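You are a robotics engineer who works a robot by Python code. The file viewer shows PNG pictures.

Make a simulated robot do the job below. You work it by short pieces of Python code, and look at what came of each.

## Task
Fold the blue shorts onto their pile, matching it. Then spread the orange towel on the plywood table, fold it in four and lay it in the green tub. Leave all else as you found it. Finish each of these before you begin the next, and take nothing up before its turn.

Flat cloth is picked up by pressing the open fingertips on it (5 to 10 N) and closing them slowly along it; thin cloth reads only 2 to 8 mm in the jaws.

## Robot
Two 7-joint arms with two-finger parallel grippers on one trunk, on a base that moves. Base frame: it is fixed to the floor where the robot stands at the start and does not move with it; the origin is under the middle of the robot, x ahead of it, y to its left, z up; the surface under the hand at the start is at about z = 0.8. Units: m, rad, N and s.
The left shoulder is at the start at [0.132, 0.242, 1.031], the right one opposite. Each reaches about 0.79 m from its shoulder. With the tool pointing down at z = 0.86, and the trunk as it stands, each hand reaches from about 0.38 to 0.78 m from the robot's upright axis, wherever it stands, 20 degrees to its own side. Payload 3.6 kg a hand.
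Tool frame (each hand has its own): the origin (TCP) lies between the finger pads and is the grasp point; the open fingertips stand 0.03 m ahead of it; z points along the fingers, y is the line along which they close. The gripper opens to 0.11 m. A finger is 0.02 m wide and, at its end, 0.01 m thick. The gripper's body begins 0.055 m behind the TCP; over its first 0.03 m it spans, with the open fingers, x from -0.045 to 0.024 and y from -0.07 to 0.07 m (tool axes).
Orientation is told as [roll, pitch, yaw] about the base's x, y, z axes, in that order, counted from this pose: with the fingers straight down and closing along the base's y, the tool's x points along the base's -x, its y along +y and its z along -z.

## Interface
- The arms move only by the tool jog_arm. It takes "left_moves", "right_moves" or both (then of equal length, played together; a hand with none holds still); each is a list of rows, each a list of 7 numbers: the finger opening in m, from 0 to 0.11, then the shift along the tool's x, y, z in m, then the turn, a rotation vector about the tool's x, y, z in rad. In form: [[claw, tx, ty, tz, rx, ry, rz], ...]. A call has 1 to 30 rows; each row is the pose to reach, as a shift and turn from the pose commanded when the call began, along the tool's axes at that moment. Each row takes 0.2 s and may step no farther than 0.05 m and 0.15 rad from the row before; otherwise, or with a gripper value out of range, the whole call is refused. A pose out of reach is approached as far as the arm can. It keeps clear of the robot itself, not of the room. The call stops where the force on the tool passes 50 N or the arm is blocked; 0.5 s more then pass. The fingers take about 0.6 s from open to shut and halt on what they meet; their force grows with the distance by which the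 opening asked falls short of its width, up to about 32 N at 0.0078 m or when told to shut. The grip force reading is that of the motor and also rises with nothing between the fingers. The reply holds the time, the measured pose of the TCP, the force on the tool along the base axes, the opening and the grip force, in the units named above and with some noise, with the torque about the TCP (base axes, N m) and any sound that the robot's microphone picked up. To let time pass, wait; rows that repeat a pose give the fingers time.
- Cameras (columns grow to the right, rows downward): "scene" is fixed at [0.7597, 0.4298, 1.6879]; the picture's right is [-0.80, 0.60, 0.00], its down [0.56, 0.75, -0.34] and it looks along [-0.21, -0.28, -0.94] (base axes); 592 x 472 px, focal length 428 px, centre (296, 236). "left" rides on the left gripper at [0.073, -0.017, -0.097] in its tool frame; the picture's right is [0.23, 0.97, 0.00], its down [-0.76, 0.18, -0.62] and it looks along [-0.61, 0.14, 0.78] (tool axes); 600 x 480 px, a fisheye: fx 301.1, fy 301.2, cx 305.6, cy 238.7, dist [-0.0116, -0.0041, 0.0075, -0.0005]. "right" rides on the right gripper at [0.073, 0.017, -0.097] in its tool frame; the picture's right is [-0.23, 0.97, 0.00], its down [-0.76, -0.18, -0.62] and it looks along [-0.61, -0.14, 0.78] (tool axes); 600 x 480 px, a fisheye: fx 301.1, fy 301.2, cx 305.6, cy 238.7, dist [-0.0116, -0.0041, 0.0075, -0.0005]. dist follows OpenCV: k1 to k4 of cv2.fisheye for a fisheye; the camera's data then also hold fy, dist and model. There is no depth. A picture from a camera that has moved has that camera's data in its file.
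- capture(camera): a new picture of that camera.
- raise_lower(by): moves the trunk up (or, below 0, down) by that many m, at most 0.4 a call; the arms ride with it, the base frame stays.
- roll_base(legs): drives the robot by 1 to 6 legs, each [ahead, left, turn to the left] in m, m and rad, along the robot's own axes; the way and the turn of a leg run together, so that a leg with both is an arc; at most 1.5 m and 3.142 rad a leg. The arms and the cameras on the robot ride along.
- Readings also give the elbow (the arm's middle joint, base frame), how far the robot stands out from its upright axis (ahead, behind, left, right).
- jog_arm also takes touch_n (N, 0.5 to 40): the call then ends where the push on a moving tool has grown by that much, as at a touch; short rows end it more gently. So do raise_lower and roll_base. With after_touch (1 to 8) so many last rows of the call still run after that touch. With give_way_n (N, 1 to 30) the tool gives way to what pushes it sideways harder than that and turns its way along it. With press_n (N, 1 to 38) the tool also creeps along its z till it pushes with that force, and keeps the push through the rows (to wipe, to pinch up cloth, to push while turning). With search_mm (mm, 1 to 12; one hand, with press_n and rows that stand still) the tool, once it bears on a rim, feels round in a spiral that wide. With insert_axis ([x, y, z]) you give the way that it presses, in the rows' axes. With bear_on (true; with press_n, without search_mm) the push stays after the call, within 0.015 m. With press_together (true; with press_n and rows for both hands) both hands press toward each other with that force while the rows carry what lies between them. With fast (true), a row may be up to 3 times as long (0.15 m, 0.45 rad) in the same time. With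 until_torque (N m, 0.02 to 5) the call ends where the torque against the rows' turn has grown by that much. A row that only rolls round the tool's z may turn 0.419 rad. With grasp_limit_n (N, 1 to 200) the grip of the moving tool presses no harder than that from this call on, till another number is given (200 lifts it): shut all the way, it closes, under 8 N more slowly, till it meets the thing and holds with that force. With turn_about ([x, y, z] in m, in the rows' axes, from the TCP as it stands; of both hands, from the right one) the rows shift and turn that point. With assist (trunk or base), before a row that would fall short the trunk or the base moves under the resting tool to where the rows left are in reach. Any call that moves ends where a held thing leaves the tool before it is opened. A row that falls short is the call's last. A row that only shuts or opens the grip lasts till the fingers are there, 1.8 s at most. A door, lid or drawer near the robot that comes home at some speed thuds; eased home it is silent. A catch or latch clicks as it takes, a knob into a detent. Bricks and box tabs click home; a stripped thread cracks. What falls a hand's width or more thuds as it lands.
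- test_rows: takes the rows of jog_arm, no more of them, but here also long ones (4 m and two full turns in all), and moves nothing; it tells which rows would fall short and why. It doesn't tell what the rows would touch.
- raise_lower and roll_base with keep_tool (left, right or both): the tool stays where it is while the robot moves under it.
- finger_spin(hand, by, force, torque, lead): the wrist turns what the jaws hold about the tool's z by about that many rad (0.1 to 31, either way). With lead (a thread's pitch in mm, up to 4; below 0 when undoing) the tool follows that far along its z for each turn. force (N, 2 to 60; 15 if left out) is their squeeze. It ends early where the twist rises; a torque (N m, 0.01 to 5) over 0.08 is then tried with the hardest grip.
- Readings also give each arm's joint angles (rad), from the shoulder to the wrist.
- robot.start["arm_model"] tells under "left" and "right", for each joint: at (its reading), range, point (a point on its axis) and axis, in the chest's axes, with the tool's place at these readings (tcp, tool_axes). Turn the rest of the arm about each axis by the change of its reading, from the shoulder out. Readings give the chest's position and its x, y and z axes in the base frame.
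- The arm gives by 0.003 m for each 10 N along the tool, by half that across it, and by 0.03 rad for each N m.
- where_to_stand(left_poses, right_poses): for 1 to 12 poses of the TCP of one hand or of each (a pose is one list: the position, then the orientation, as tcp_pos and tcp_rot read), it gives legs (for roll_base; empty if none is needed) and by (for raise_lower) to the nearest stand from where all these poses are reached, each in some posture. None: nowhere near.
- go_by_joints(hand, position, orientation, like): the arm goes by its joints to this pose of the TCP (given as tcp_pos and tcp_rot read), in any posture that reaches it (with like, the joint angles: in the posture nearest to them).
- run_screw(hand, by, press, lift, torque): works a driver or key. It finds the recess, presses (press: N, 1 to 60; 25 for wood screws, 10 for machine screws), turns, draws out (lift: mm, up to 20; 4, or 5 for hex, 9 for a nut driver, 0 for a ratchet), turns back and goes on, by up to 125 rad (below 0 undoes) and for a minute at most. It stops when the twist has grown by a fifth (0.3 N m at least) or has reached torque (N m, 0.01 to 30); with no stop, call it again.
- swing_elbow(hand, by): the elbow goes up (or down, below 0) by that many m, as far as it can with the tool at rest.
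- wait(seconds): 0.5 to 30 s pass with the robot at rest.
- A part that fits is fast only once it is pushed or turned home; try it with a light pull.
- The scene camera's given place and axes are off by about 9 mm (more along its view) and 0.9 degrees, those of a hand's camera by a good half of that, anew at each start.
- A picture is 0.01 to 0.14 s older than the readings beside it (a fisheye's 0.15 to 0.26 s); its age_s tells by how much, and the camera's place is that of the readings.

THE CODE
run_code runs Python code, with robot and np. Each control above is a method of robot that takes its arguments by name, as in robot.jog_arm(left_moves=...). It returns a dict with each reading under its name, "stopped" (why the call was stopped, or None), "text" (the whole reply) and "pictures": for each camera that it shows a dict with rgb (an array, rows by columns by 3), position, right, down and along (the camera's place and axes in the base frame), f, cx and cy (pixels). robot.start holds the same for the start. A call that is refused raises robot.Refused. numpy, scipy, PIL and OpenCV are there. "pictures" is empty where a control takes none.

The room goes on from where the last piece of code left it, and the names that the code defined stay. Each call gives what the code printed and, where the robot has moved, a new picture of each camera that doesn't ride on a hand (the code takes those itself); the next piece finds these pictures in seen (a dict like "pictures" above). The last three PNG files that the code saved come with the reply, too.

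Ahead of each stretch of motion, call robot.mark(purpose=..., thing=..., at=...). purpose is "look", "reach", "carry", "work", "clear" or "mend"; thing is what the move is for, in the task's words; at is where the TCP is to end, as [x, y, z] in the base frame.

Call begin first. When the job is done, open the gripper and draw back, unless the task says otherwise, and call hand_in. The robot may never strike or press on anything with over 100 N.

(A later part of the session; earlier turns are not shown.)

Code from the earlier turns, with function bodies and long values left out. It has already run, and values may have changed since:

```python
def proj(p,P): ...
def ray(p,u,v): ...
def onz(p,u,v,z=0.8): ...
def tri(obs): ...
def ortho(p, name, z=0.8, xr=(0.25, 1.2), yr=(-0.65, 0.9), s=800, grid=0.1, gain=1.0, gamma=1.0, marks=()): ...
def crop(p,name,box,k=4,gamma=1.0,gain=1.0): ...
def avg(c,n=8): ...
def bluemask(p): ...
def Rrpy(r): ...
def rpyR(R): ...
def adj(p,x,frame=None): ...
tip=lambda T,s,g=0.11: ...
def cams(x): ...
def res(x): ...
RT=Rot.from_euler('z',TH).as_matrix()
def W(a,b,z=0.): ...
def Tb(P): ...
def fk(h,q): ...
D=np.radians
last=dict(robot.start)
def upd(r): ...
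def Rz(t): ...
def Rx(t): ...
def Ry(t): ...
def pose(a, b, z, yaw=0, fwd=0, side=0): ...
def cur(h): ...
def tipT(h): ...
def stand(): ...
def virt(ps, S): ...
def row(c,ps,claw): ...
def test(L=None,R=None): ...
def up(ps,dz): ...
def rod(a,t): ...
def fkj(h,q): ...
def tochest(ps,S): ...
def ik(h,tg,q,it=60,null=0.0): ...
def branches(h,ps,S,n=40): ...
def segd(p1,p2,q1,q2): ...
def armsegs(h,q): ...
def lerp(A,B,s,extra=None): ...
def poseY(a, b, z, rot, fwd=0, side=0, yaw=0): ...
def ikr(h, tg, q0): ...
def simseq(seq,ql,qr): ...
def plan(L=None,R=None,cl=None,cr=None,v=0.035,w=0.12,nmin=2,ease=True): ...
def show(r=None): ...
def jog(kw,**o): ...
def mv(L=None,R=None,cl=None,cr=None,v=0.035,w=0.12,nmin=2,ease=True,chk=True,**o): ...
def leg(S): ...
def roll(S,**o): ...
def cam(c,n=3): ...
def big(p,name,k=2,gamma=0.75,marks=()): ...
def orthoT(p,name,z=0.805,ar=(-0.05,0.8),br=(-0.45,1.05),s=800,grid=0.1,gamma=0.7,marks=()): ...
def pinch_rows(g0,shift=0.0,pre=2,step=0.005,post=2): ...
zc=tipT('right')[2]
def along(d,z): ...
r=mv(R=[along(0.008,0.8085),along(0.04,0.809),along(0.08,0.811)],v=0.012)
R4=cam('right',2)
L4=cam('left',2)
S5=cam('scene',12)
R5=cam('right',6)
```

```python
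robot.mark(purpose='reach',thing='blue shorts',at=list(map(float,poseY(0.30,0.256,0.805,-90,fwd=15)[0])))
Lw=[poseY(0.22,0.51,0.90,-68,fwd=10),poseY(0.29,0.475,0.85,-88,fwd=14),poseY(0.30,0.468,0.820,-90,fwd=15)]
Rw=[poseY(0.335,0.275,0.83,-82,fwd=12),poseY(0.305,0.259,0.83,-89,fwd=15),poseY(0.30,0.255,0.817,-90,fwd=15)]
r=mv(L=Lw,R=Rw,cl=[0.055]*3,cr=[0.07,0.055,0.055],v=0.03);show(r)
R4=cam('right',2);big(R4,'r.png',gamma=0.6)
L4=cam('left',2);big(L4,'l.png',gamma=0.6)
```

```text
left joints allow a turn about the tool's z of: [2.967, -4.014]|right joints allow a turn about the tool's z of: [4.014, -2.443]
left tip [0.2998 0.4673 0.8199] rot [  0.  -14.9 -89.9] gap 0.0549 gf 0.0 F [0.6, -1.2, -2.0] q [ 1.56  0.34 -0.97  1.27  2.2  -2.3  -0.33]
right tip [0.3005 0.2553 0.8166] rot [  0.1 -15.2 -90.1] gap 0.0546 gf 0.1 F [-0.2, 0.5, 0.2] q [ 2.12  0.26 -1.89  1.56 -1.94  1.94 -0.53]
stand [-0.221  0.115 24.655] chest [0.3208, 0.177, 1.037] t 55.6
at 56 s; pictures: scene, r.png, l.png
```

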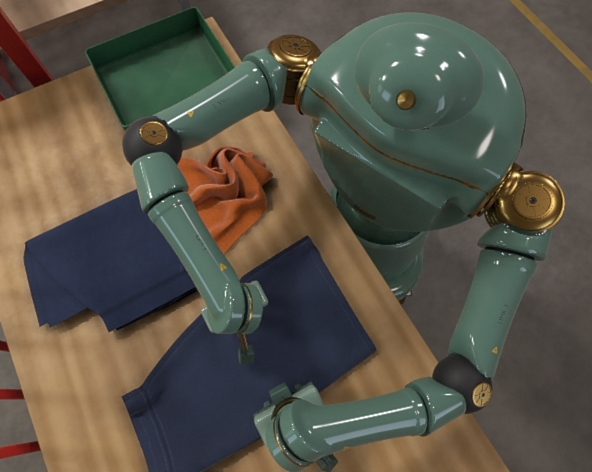

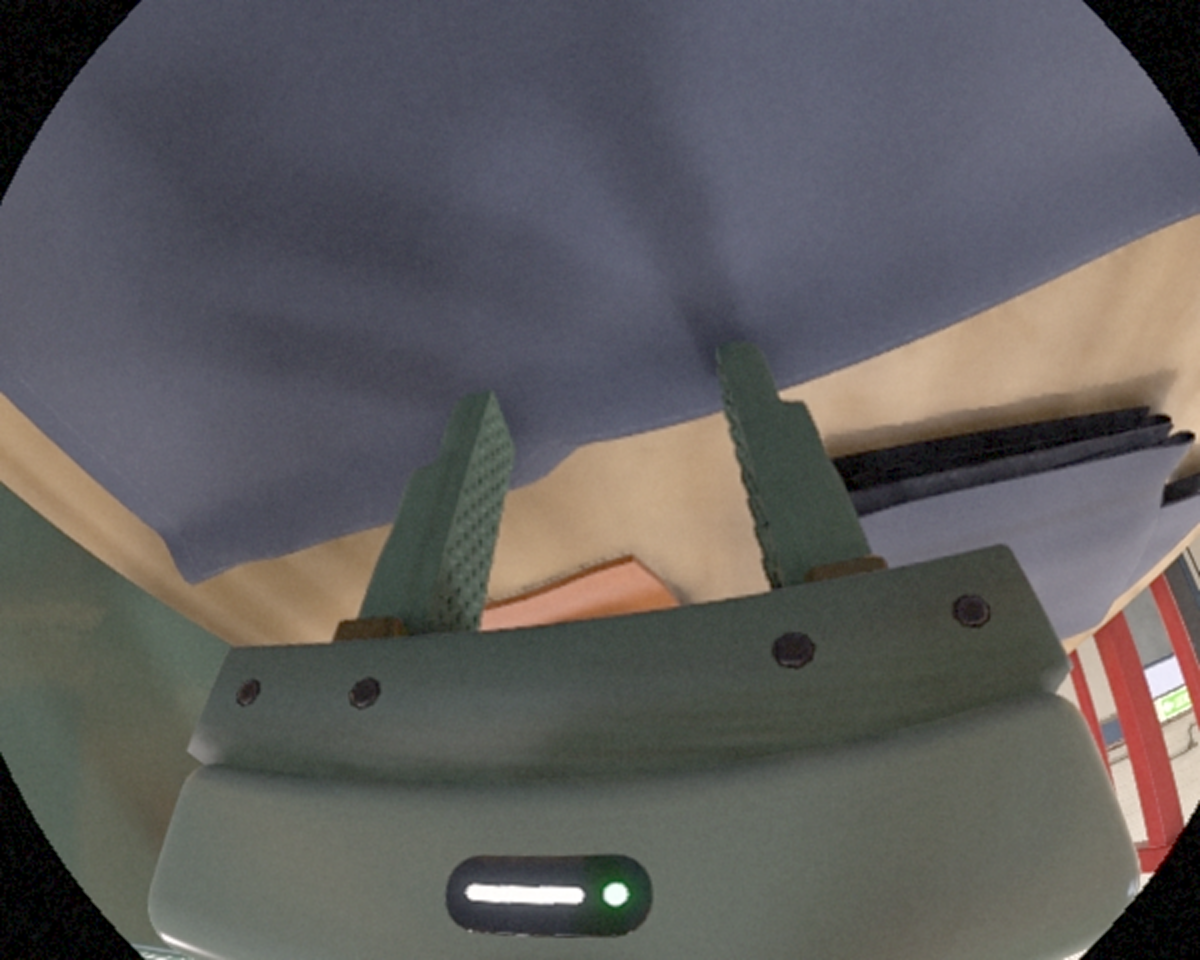

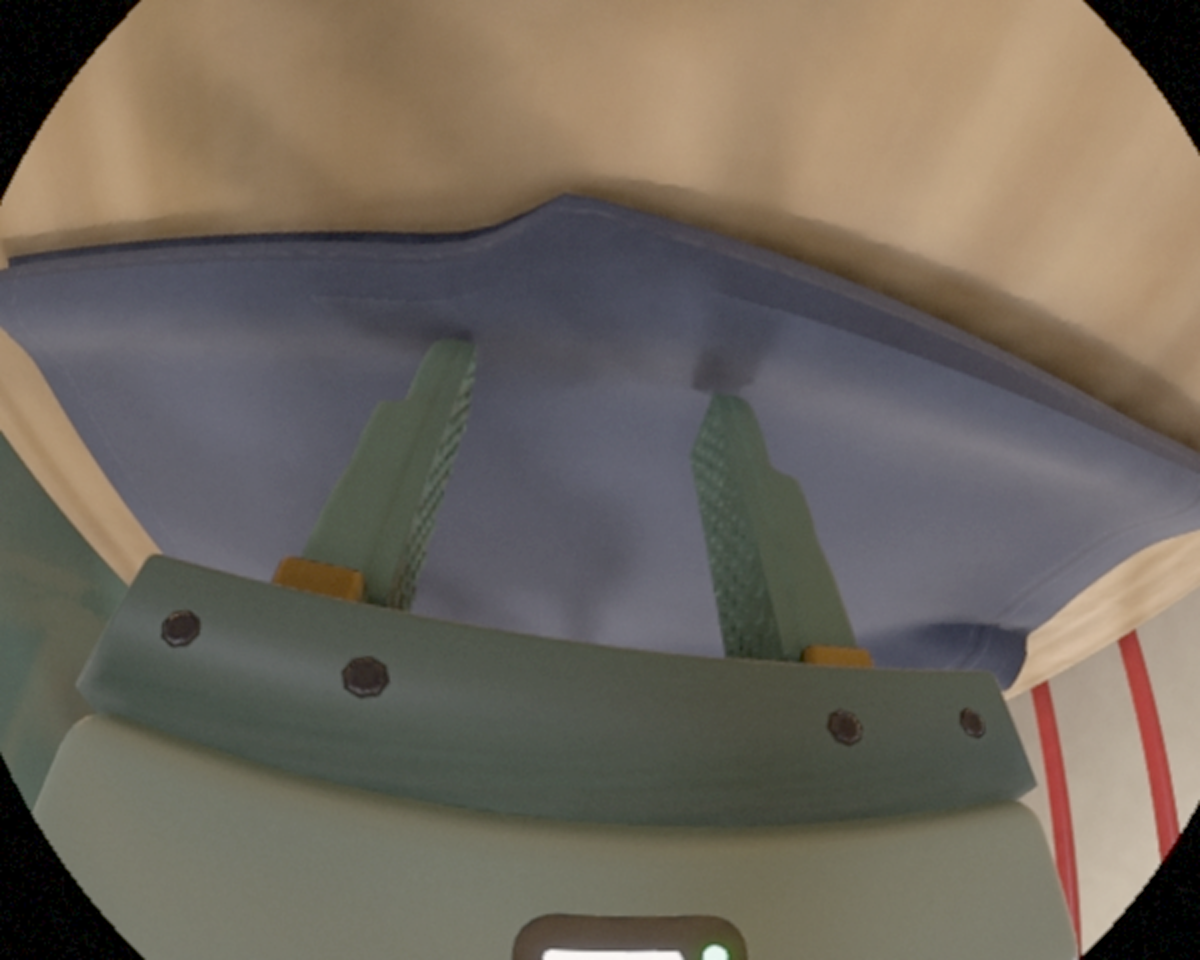

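```python
DH=0.213
def pair(ac,bc,z,rot,fl,sl,fr,sr):
    u=np.array([np.cos(D(rot)),np.sin(D(rot))])*DH/2
    return poseY(ac-u[0],bc-u[1],z,rot,fl,sl),poseY(ac+u[0],bc+u[1],z,rot,fr,sr)
lift=[pair(0.30,0.3615,0.88,-90,15,5,15,5),pair(0.302,0.3615,0.98,-90,15,22,15,22),pair(0.31,0.3615,1.065,-88,17,35,17,35)]
turn=[pair(0.37,0.37,1.075,-60,20,38,21,42),pair(0.44,0.38,1.075,-30,22,40,26,48),pair(0.492,0.385,1.065,0,25,40,32,55),pair(0.492,0.365,1.0,0,25,36,32,50)]
for S4 in [(-0.22,-0.15,22),(-0.22,-0.17,22),(-0.22,-0.15,25),(-0.22,-0.17,25),(-0.22,-0.19,25)]:
  for sl in (20,30):
    lay=[pair(0.492,0.105,1.0,0,25,36,32,50),pair(0.492,0.02,0.925,0,24,32,30,45),pair(0.492,-0.06,0.85,0,22,sl,28,38),pair(0.492,-0.085,0.87,0,22,sl-8,28,38)]
    seq=lift+turn+[(virt(l,S4),virt(r_,S4)) for l,r_ in lay]
    print(S4,sl,test([s[0] for s in seq],[s[1] for s in seq])[:400])
```

```text
(-0.22, -0.15, 22) 20 every row is in reach
(-0.22, -0.15, 22) 30 left hand would fall short: row 10, 11 (row 10: joint 2 at its end (1 is at the shoulder); short by 0.027 m and 0.017 rad; no clear posture reaches the last pose from here; it does with the base 0.071 m ahead and -0.071 to the left; it does with the tool turned by [-0.035, -0.489, -0.192] rad about the base axes; with assist the robot looks for a place from which the rows are in reach)
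(-0.22, -0.17, 22) 20 every row is in reach
(-0.22, -0.17, 22) 30 every row is in reach
(-0.22, -0.15, 25) 20 left hand would fall short: row 10, 11 (row 10: joint 2 at its end (1 is at the shoulder); short by 0.035 m and 0.07 rad; no clear posture reaches the last pose from here; it does with the base 0.071 m ahead and -0.071 to the left; it does with the tool turned by [-0.07, -0.506, -0.105] rad about the base axes; with assist the robot looks for a place from which the rows are in reach)
(-0.22, -0.15, 25) 30 left hand would fall short: row 10, 11 (row 10: joint 2 at its end (1 is at the shoulder); short by 0.065 m and 0.035 rad; no clear posture reaches the last pose from here; it does with the base 0.071 m ahead and -0.071 to the left; it does with the tool turned by [-0.07, -0.489, -0.192] rad about the base axes; with assist the robot looks for a place from which the rows are in reach)
(-0.22, -0.17, 25) 20 every row is in reach
(-0.22, -0.17, 25) 30 left hand would fall short: row 10, 11 (row 10: joint 2 at its end (1 is at the shoulder); short by 0.037 m and 0.017 rad; no clear posture reaches the last pose from here; it does with the base 0.071 m ahead and -0.071 to the left; it does with the tool turned by [-0.07, -0.489, -0.192] rad about the base axes; with assist the robot looks for a place from which the rows are in reach)
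(-0.22, -0.19, 25) 20 every row is in reach
(-0.22, -0.19, 25) 30 left hand would fall short: row 10, 11 (row 10: joint 2 at its end (1 is at the shoulder); short by 0.011 m and 0.0 rad; no clear posture reaches the last pose from here; it does with the base 0.1 m ahead and 0.0 to the left; it does with the tool turned by [-0.07, -0.489, -0.192] rad about the base axes; with assist the robot looks for a place from which the rows are in reach)
at 56 s; pictures: scene
```

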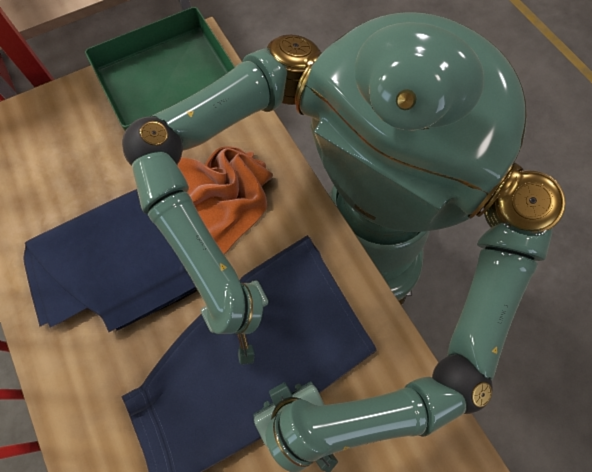

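```python
z=[[0.055,0,0,0,0,0,0]]*8
r=jog(dict(left_moves=z,right_moves=z),press_n=8,bear_on=True);show(r)
if min(last['left_ft_force'][2],last['right_ft_force'][2])>3:
    z=[[g,0,0,0,0,0,0] for g in (0.055,0.049,0.043,0.037,0.031,0.025,0.019,0.0)]
    r=jog(dict(left_moves=z,right_moves=z),press_n=8);show(r)
R4=cam('right',2);big(R4,'r.png',gamma=0.6)
L4=cam('left',2);big(L4,'l.png',gamma=0.6)
```

```text
left joints allow a turn about the tool's z of: [2.967, -4.014]|right joints allow a turn about the tool's z of: [4.014, -2.443]
left tip [0.2995 0.4639 0.8068] rot [  0.2 -14.7 -89.9] gap 0.0549 gf 0.0 F [2.0, 1.8, 8.7] q [ 1.52  0.33 -0.96  1.28  2.15 -2.27 -0.35]
right tip [0.2999 0.2521 0.8043] rot [  0.  -14.9 -89.9] gap 0.0546 gf 0.1 F [-0.2, 2.1, 8.4] q [ 2.09  0.27 -1.89  1.57 -1.96  1.91 -0.52]
stand [-0.221  0.115 24.655] chest [0.3196, 0.177, 1.0374] t 57.3
left joints allow a turn about the tool's z of: [2.967, -4.014]|right joints allow a turn about the tool's z of: [4.014, -2.443]
left tip [0.3001 0.4625 0.8076] rot [  0.5 -15.2 -90. ] gap 0.0109 gf 29.0 F [2.6, -1.8, 8.9] q [ 1.52  0.33 -0.96  1.28  2.15 -2.26 -0.36]
right tip [0.299  0.2513 0.8046] rot [ -0.1 -15.  -90.2] gap 0.0099 gf 31.3 F [-1.9, 0.8, 8.4] q [ 2.09  0.27 -1.89  1.57 -1.95  1.91 -0.51]
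stand [-0.221  0.115 24.655] chest [0.3193, 0.1766, 1.0372] t 61.1
at 61 s; pictures: scene, r.png, l.png
```

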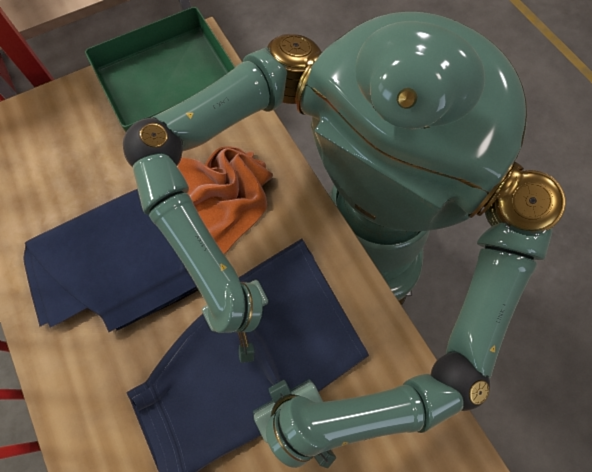

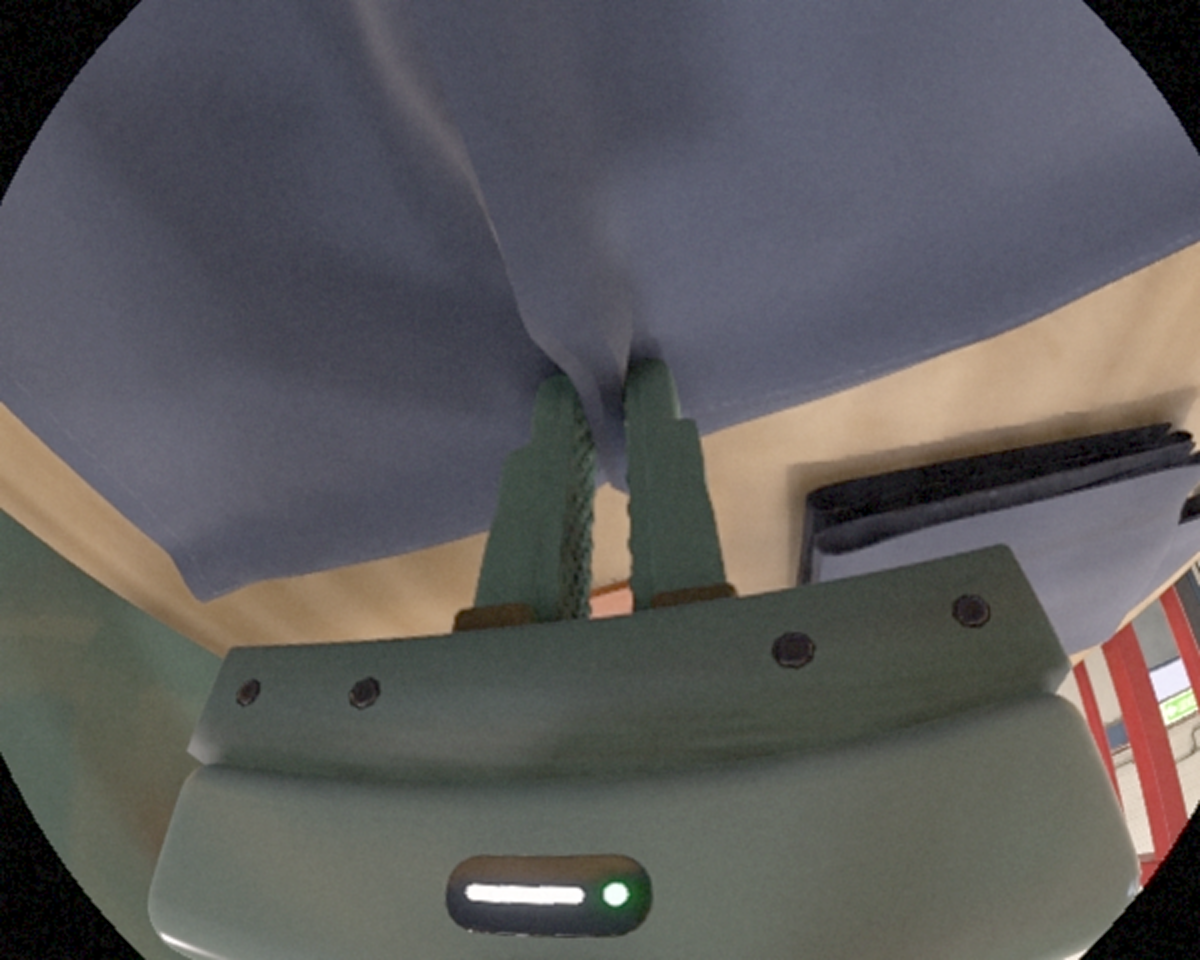

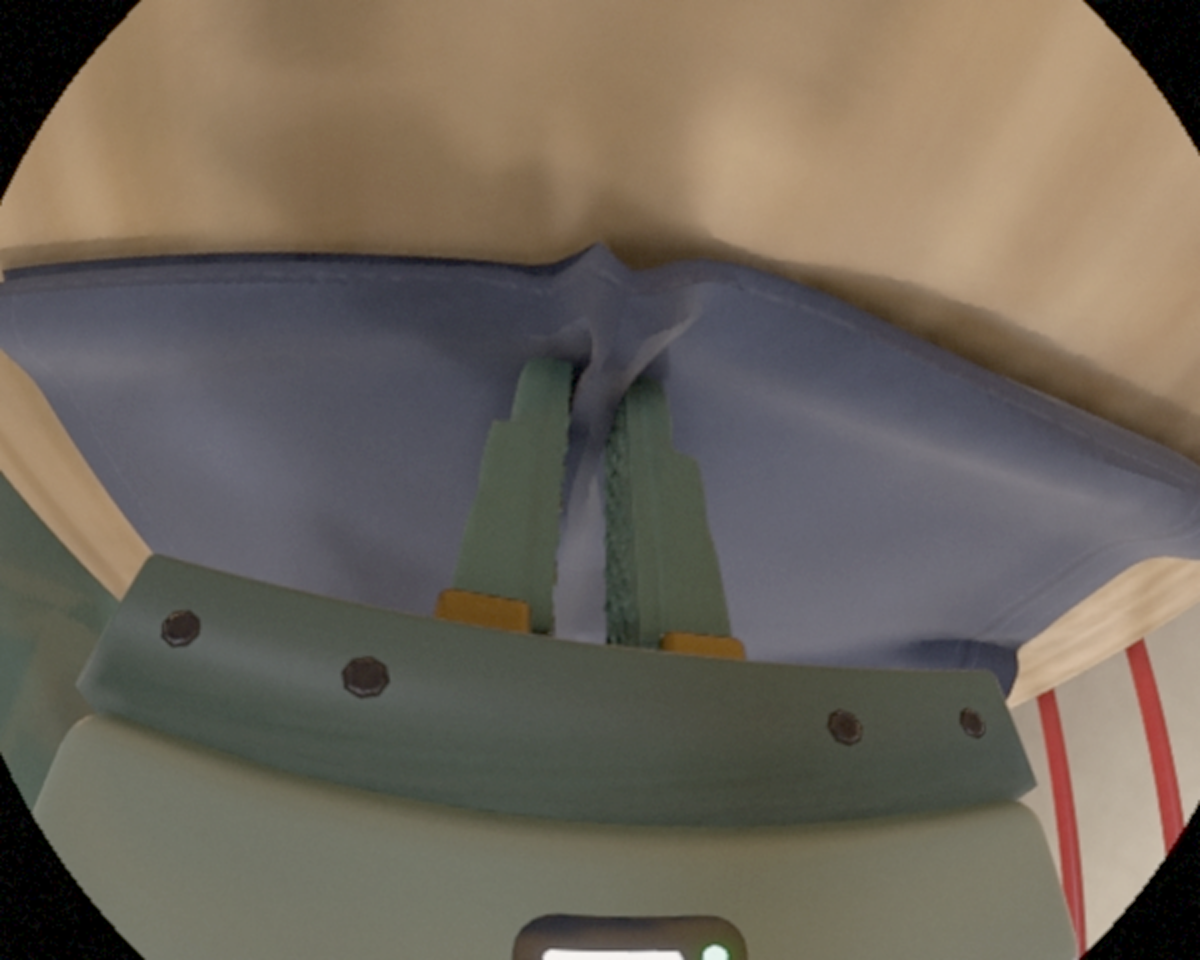

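```python
DH=0.2115
robot.mark(purpose='carry',thing='blue shorts',at=list(map(float,pair(0.492,-0.06,0.85,0,22,25,28,38)[0][0])))
lift=[pair(0.30,0.357,0.85,-90,15,2,15,2),pair(0.30,0.357,0.915,-90,15,10,15,10)]
r=mv(L=[s[0] for s in lift],R=[s[1] for s in lift],v=0.022);show(r)
R4=cam('right',2);big(R4,'r.png',gamma=0.6)
L4=cam('left',2);big(L4,'l.png',gamma=0.6)
```

```text
left joints allow a turn about the tool's z of: [3.142, -4.014]|right joints allow a turn about the tool's z of: [4.014, -2.443]
left tip [0.301  0.4625 0.9101] rot [  9.8 -14.7 -92.5] gap 0.0096 gf 24.8 F [0.7, -1.3, -3.0] q [ 1.69  0.41 -0.95  1.43  2.27 -2.27 -0.26]
right tip [0.3013 0.2508 0.9118] rot [ 10.5 -15.2 -92.4] gap 0.009 gf 28.0 F [0.1, 0.3, -0.6] q [ 2.36  0.25 -1.88  1.64 -1.94  2.05 -0.53]
stand [-0.221  0.115 24.655] chest [0.321, 0.1771, 1.0368] t 63.1
at 63 s; pictures: scene, r.png, l.png
```

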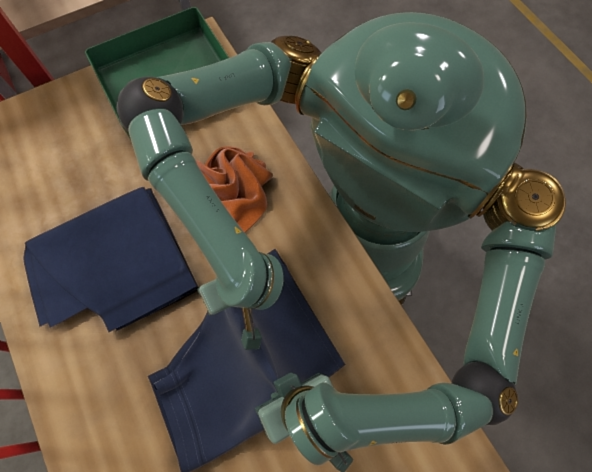

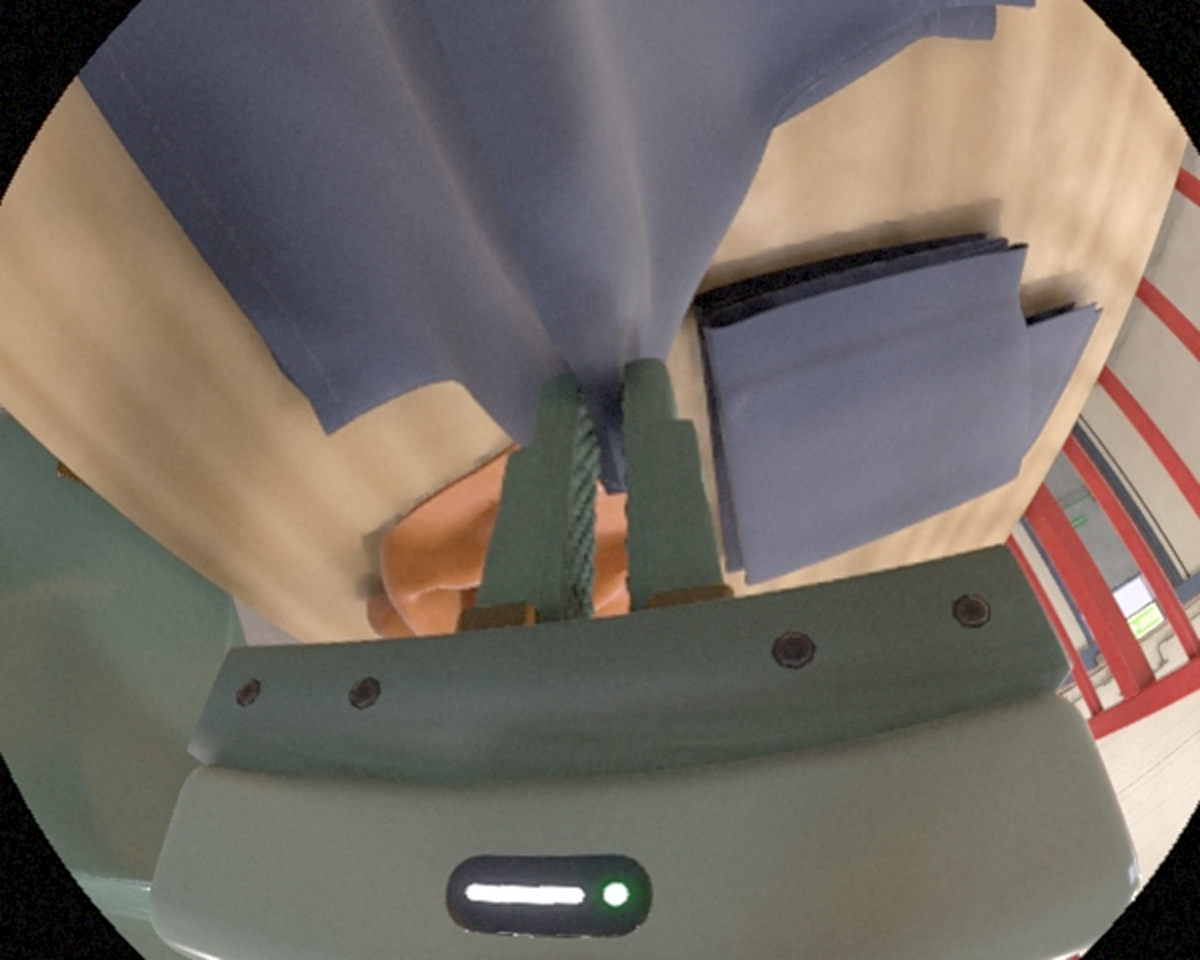

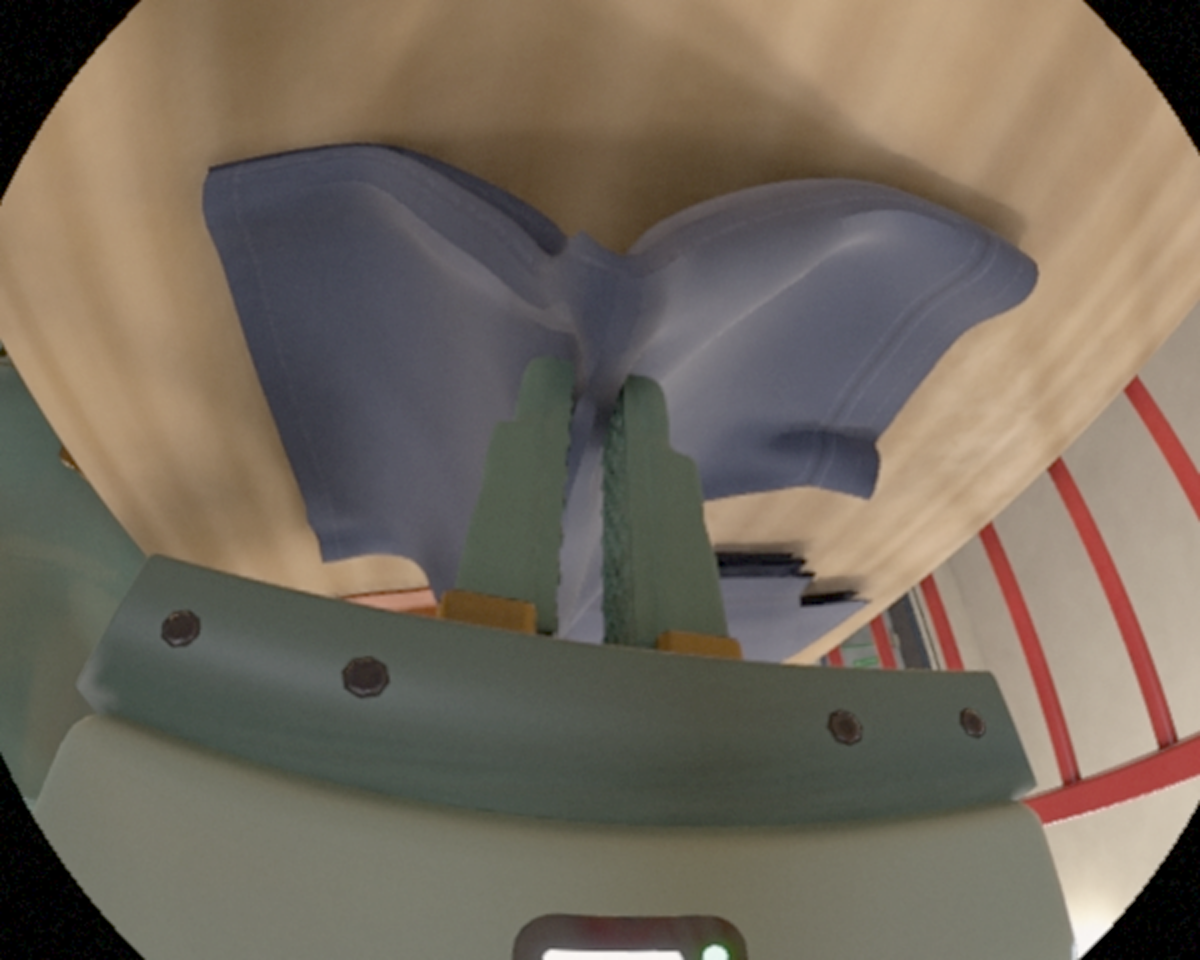

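```python
seq=[pair(0.303,0.358,0.99,-90,15,22,15,22),pair(0.315,0.36,1.065,-86,17,35,17,35),pair(0.37,0.37,1.08,-60,20,38,21,42),pair(0.44,0.38,1.08,-30,22,40,26,48),pair(0.492,0.385,1.07,0,25,40,32,55)]
r=mv(L=[s[0] for s in seq],R=[s[1] for s in seq],v=0.03,w=0.11);show(r)
R4=cam('right',2);big(R4,'r.png',gamma=0.6)
L4=cam('left',2);big(L4,'l.png',gamma=0.6)
```

```text
left joints allow a turn about the tool's z of: [4.538, -2.094]|right joints allow a turn about the tool's z of: [5.236, -0.873]
left tip [0.3867 0.386  1.0699] rot [ 43.1 -19.3 -17.1] gap 0.0065 gf 15.7 F [7.5, -0.7, -1.9] q [ 2.27 -0.13 -1.45  1.09  1.95 -2.39  1.35]
right tip [0.5958 0.3841 1.0704] rot [ 59.  -17.5 -26.7] gap 0.0065 gf 19.8 F [-8.5, -0.3, -1.2] q [ 2.14  0.3  -1.54  0.83 -1.76  0.88 -2.08]
stand [-0.221  0.115 24.655] chest [0.3212, 0.1773, 1.0368] t 67.5
at 69 s; pictures: scene, r.png, l.png
```

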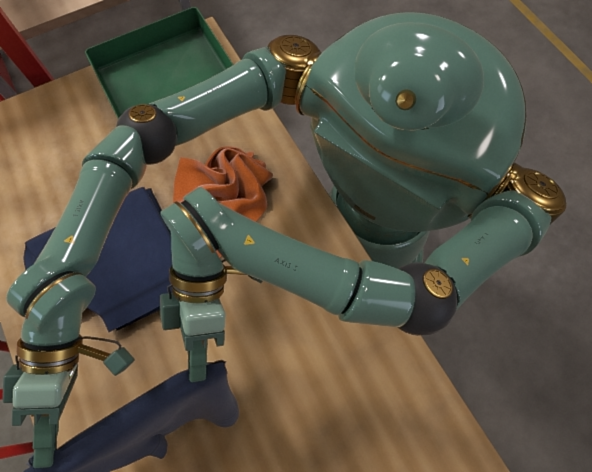

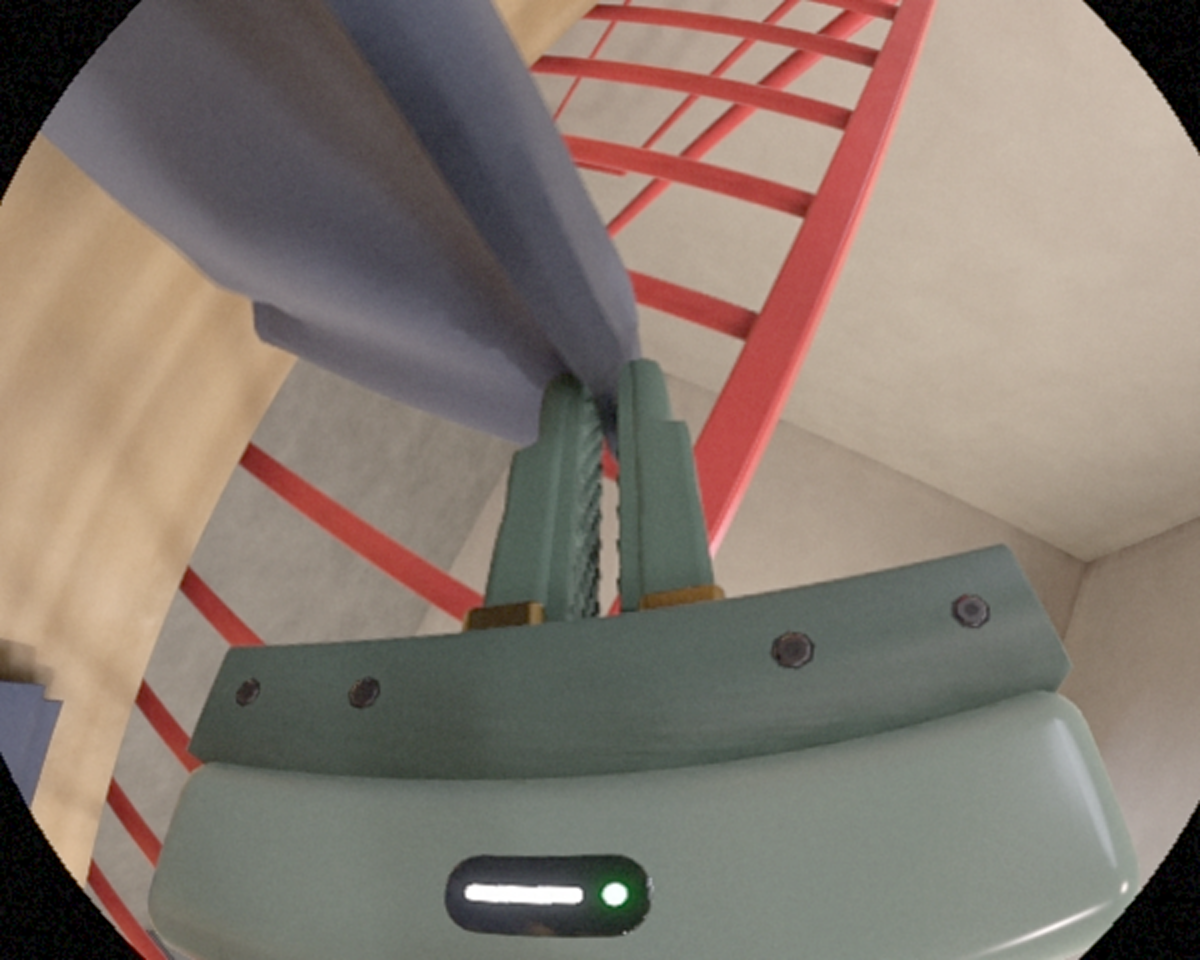

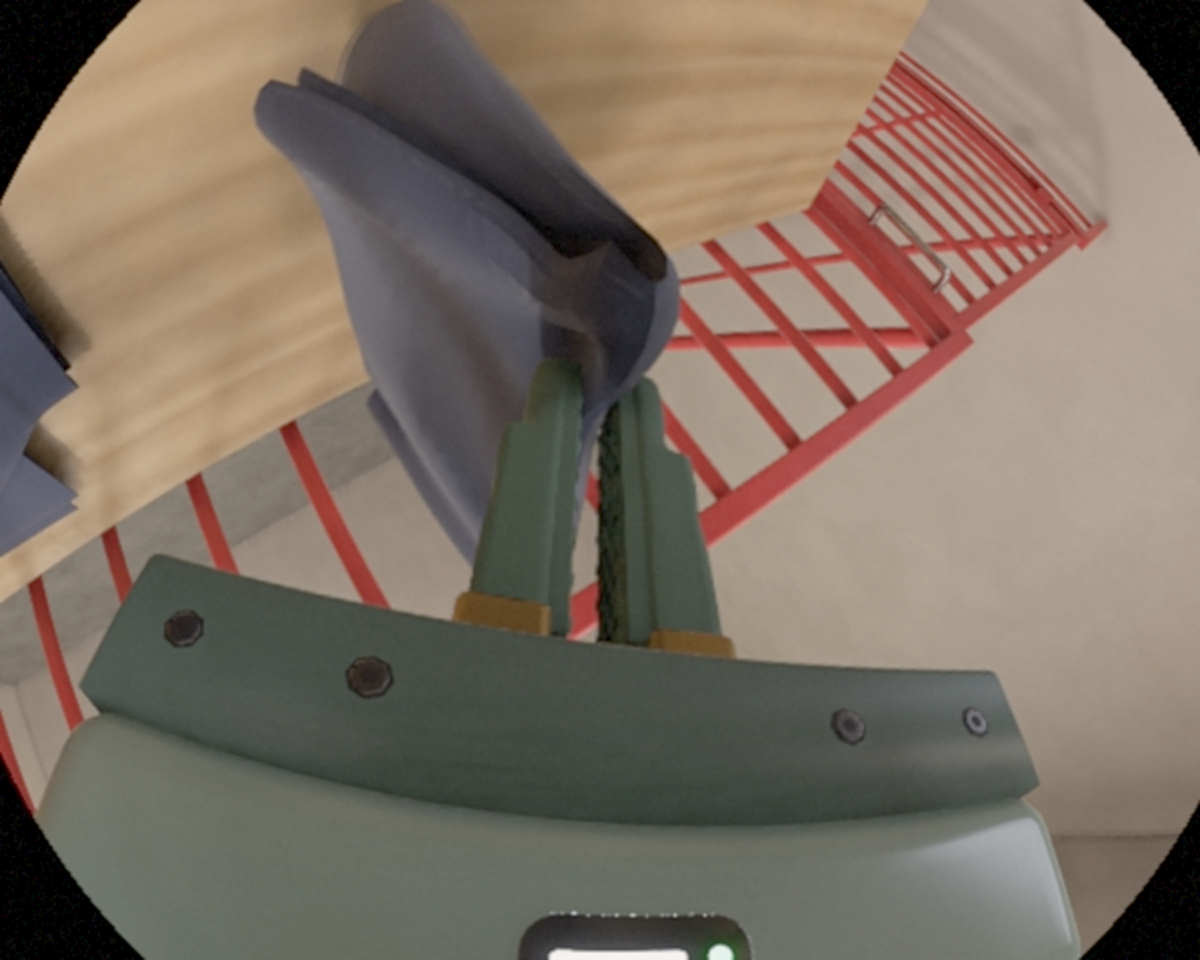

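```python
def ona(p,u,v,a):
    d=RT.T@ray(p,u,v);o=Tb(p['position']);return o+d*(a-o[0])/d[0]
print('hem inner',[ona(L4,133,42,a).round(3) for a in (0.38,0.39,0.40)],[ona(L4,152,35,a).round(3) for a in (0.39,)])
print('hem outer',[ona(L4,185,198,a).round(3) for a in (0.64,0.66)],[ona(R4,128,152,a).round(3) for a in (0.64,0.66)])
S5=cam('scene',8)
print('waist near',[ona(S5,236,424,a).round(3) for a in (0.35,0.36,0.37)],'waist far',[ona(S5,162,456,a).round(3) for a in (0.53,0.55)])
R5=cam('right',6);L5=cam('left',6)
crop(S5,'c1.png',(10,340,270,472),5,gamma=0.5)
crop(R5,'c2.png',(0,0,380,280),3,gamma=0.5)
crop(L5,'c3.png',(110,0,370,320),4,gamma=0.5)
```

```text
hem inner [array([0.38 , 0.353, 0.884]), array([0.39 , 0.355, 0.863]), array([0.4  , 0.358, 0.842])] [array([0.39 , 0.373, 0.861])]
hem outer [array([0.64 , 0.376, 0.876]), array([0.66 , 0.378, 0.862])] [array([0.64 , 0.38 , 0.854]), array([0.66 , 0.385, 0.823])]
waist near [array([0.35 , 0.458, 1.177]), array([0.36 , 0.457, 1.103]), array([0.37 , 0.457, 1.03 ])] waist far [array([0.53 , 0.438, 0.851]), array([0.55 , 0.436, 0.784])]
at 72 s; pictures: c1.png, c2.png, c3.png
```

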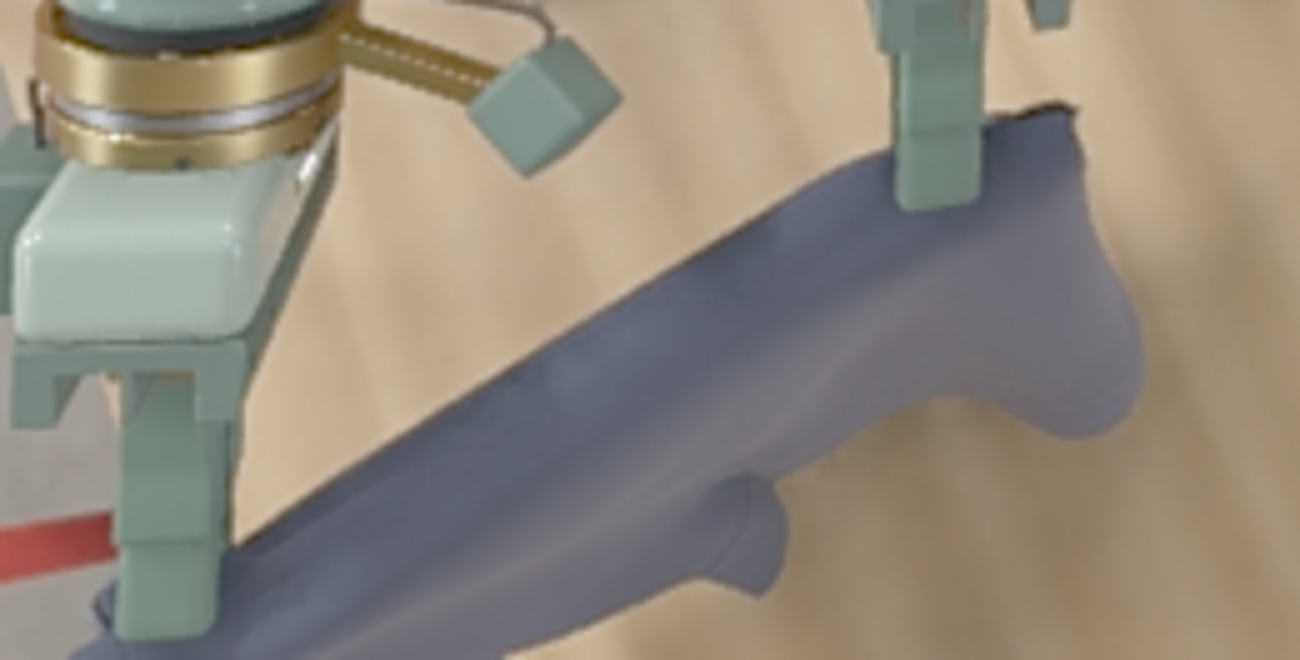

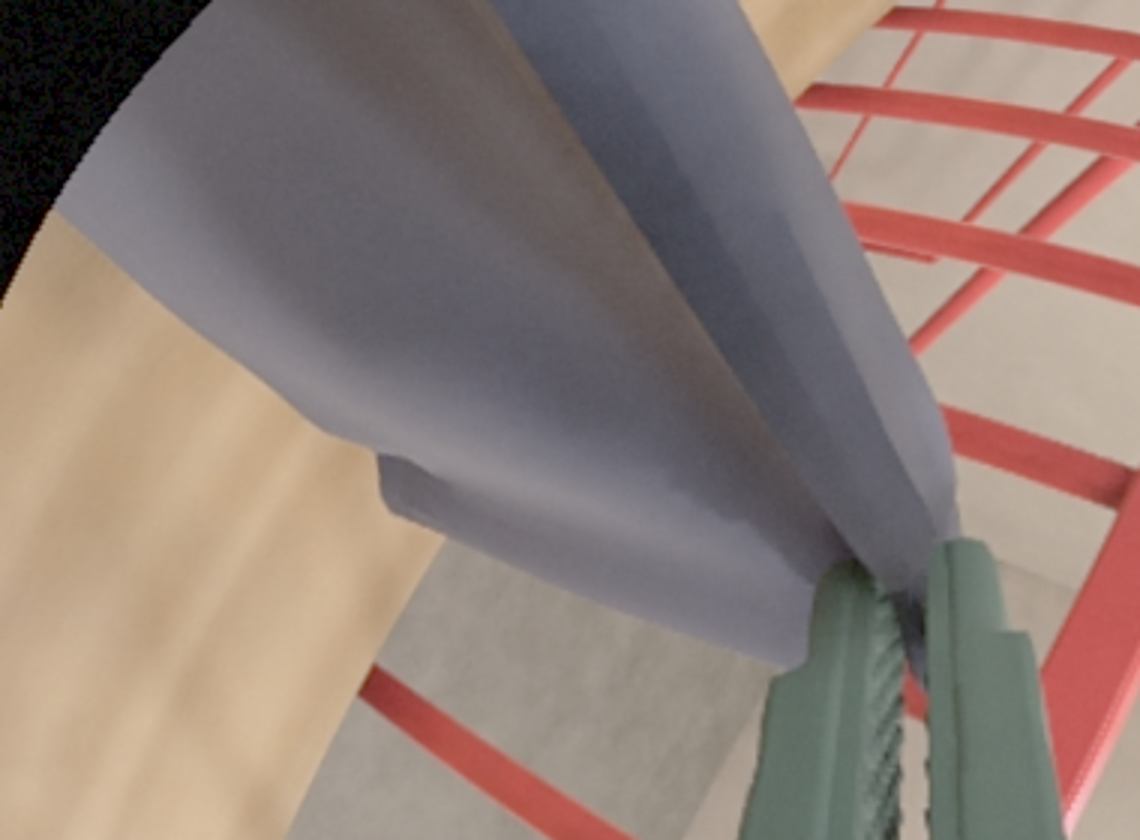

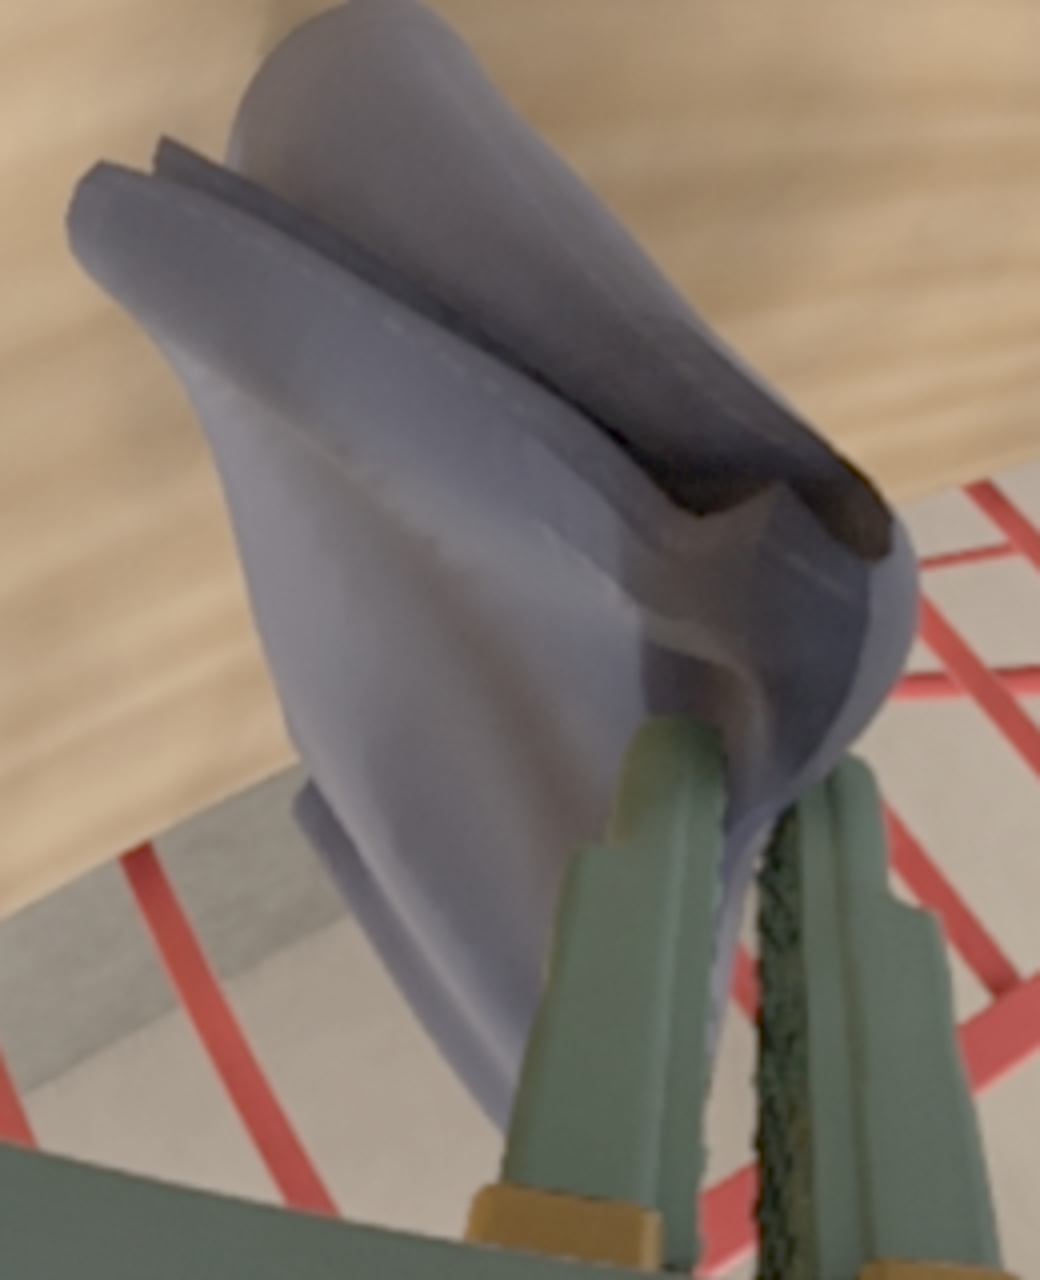

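```python
DH=0.203
a1=pair(0.495,0.383,1.035,0,24,38,30,52);a2=pair(0.495,0.378,0.997,0,23,36,29,50)
S4=(-0.22,-0.165,24.65)
lay=[pair(0.495,0.02,0.925,0,22,30,28,44),pair(0.495,-0.062,0.85,0,22,22,28,38),pair(0.495,-0.085,0.87,0,22,14,28,38)]
seq=[a1,a2]+[(virt(l,S4),virt(r_,S4)) for l,r_ in lay]
tx=test([s[0] for s in seq],[s[1] for s in seq]);print(tx)
if 'every row' in tx:
    r=mv(L=[a1[0],a2[0]],R=[a1[1],a2[1]],v=0.02);show(r)
R4=cam('right',2);big(R4,'r.png',gamma=0.6)
L4=cam('left',2);big(L4,'l.png',gamma=0.6)
```

```text
left hand would fall short: row 4, 5 (row 4: joint 2 at its end (1 is at the shoulder); short by 0.03 m and 0.035 rad; no clear posture reaches the last pose from here; it does with the base 0.1 m ahead and 0.0 to the left; it does with the tool turned by [-0.244, 0.052, -0.087] rad about the base axes; with assist the robot looks for a place from which the rows are in reach)
at 72 s; pictures: scene, r.png, l.png
```

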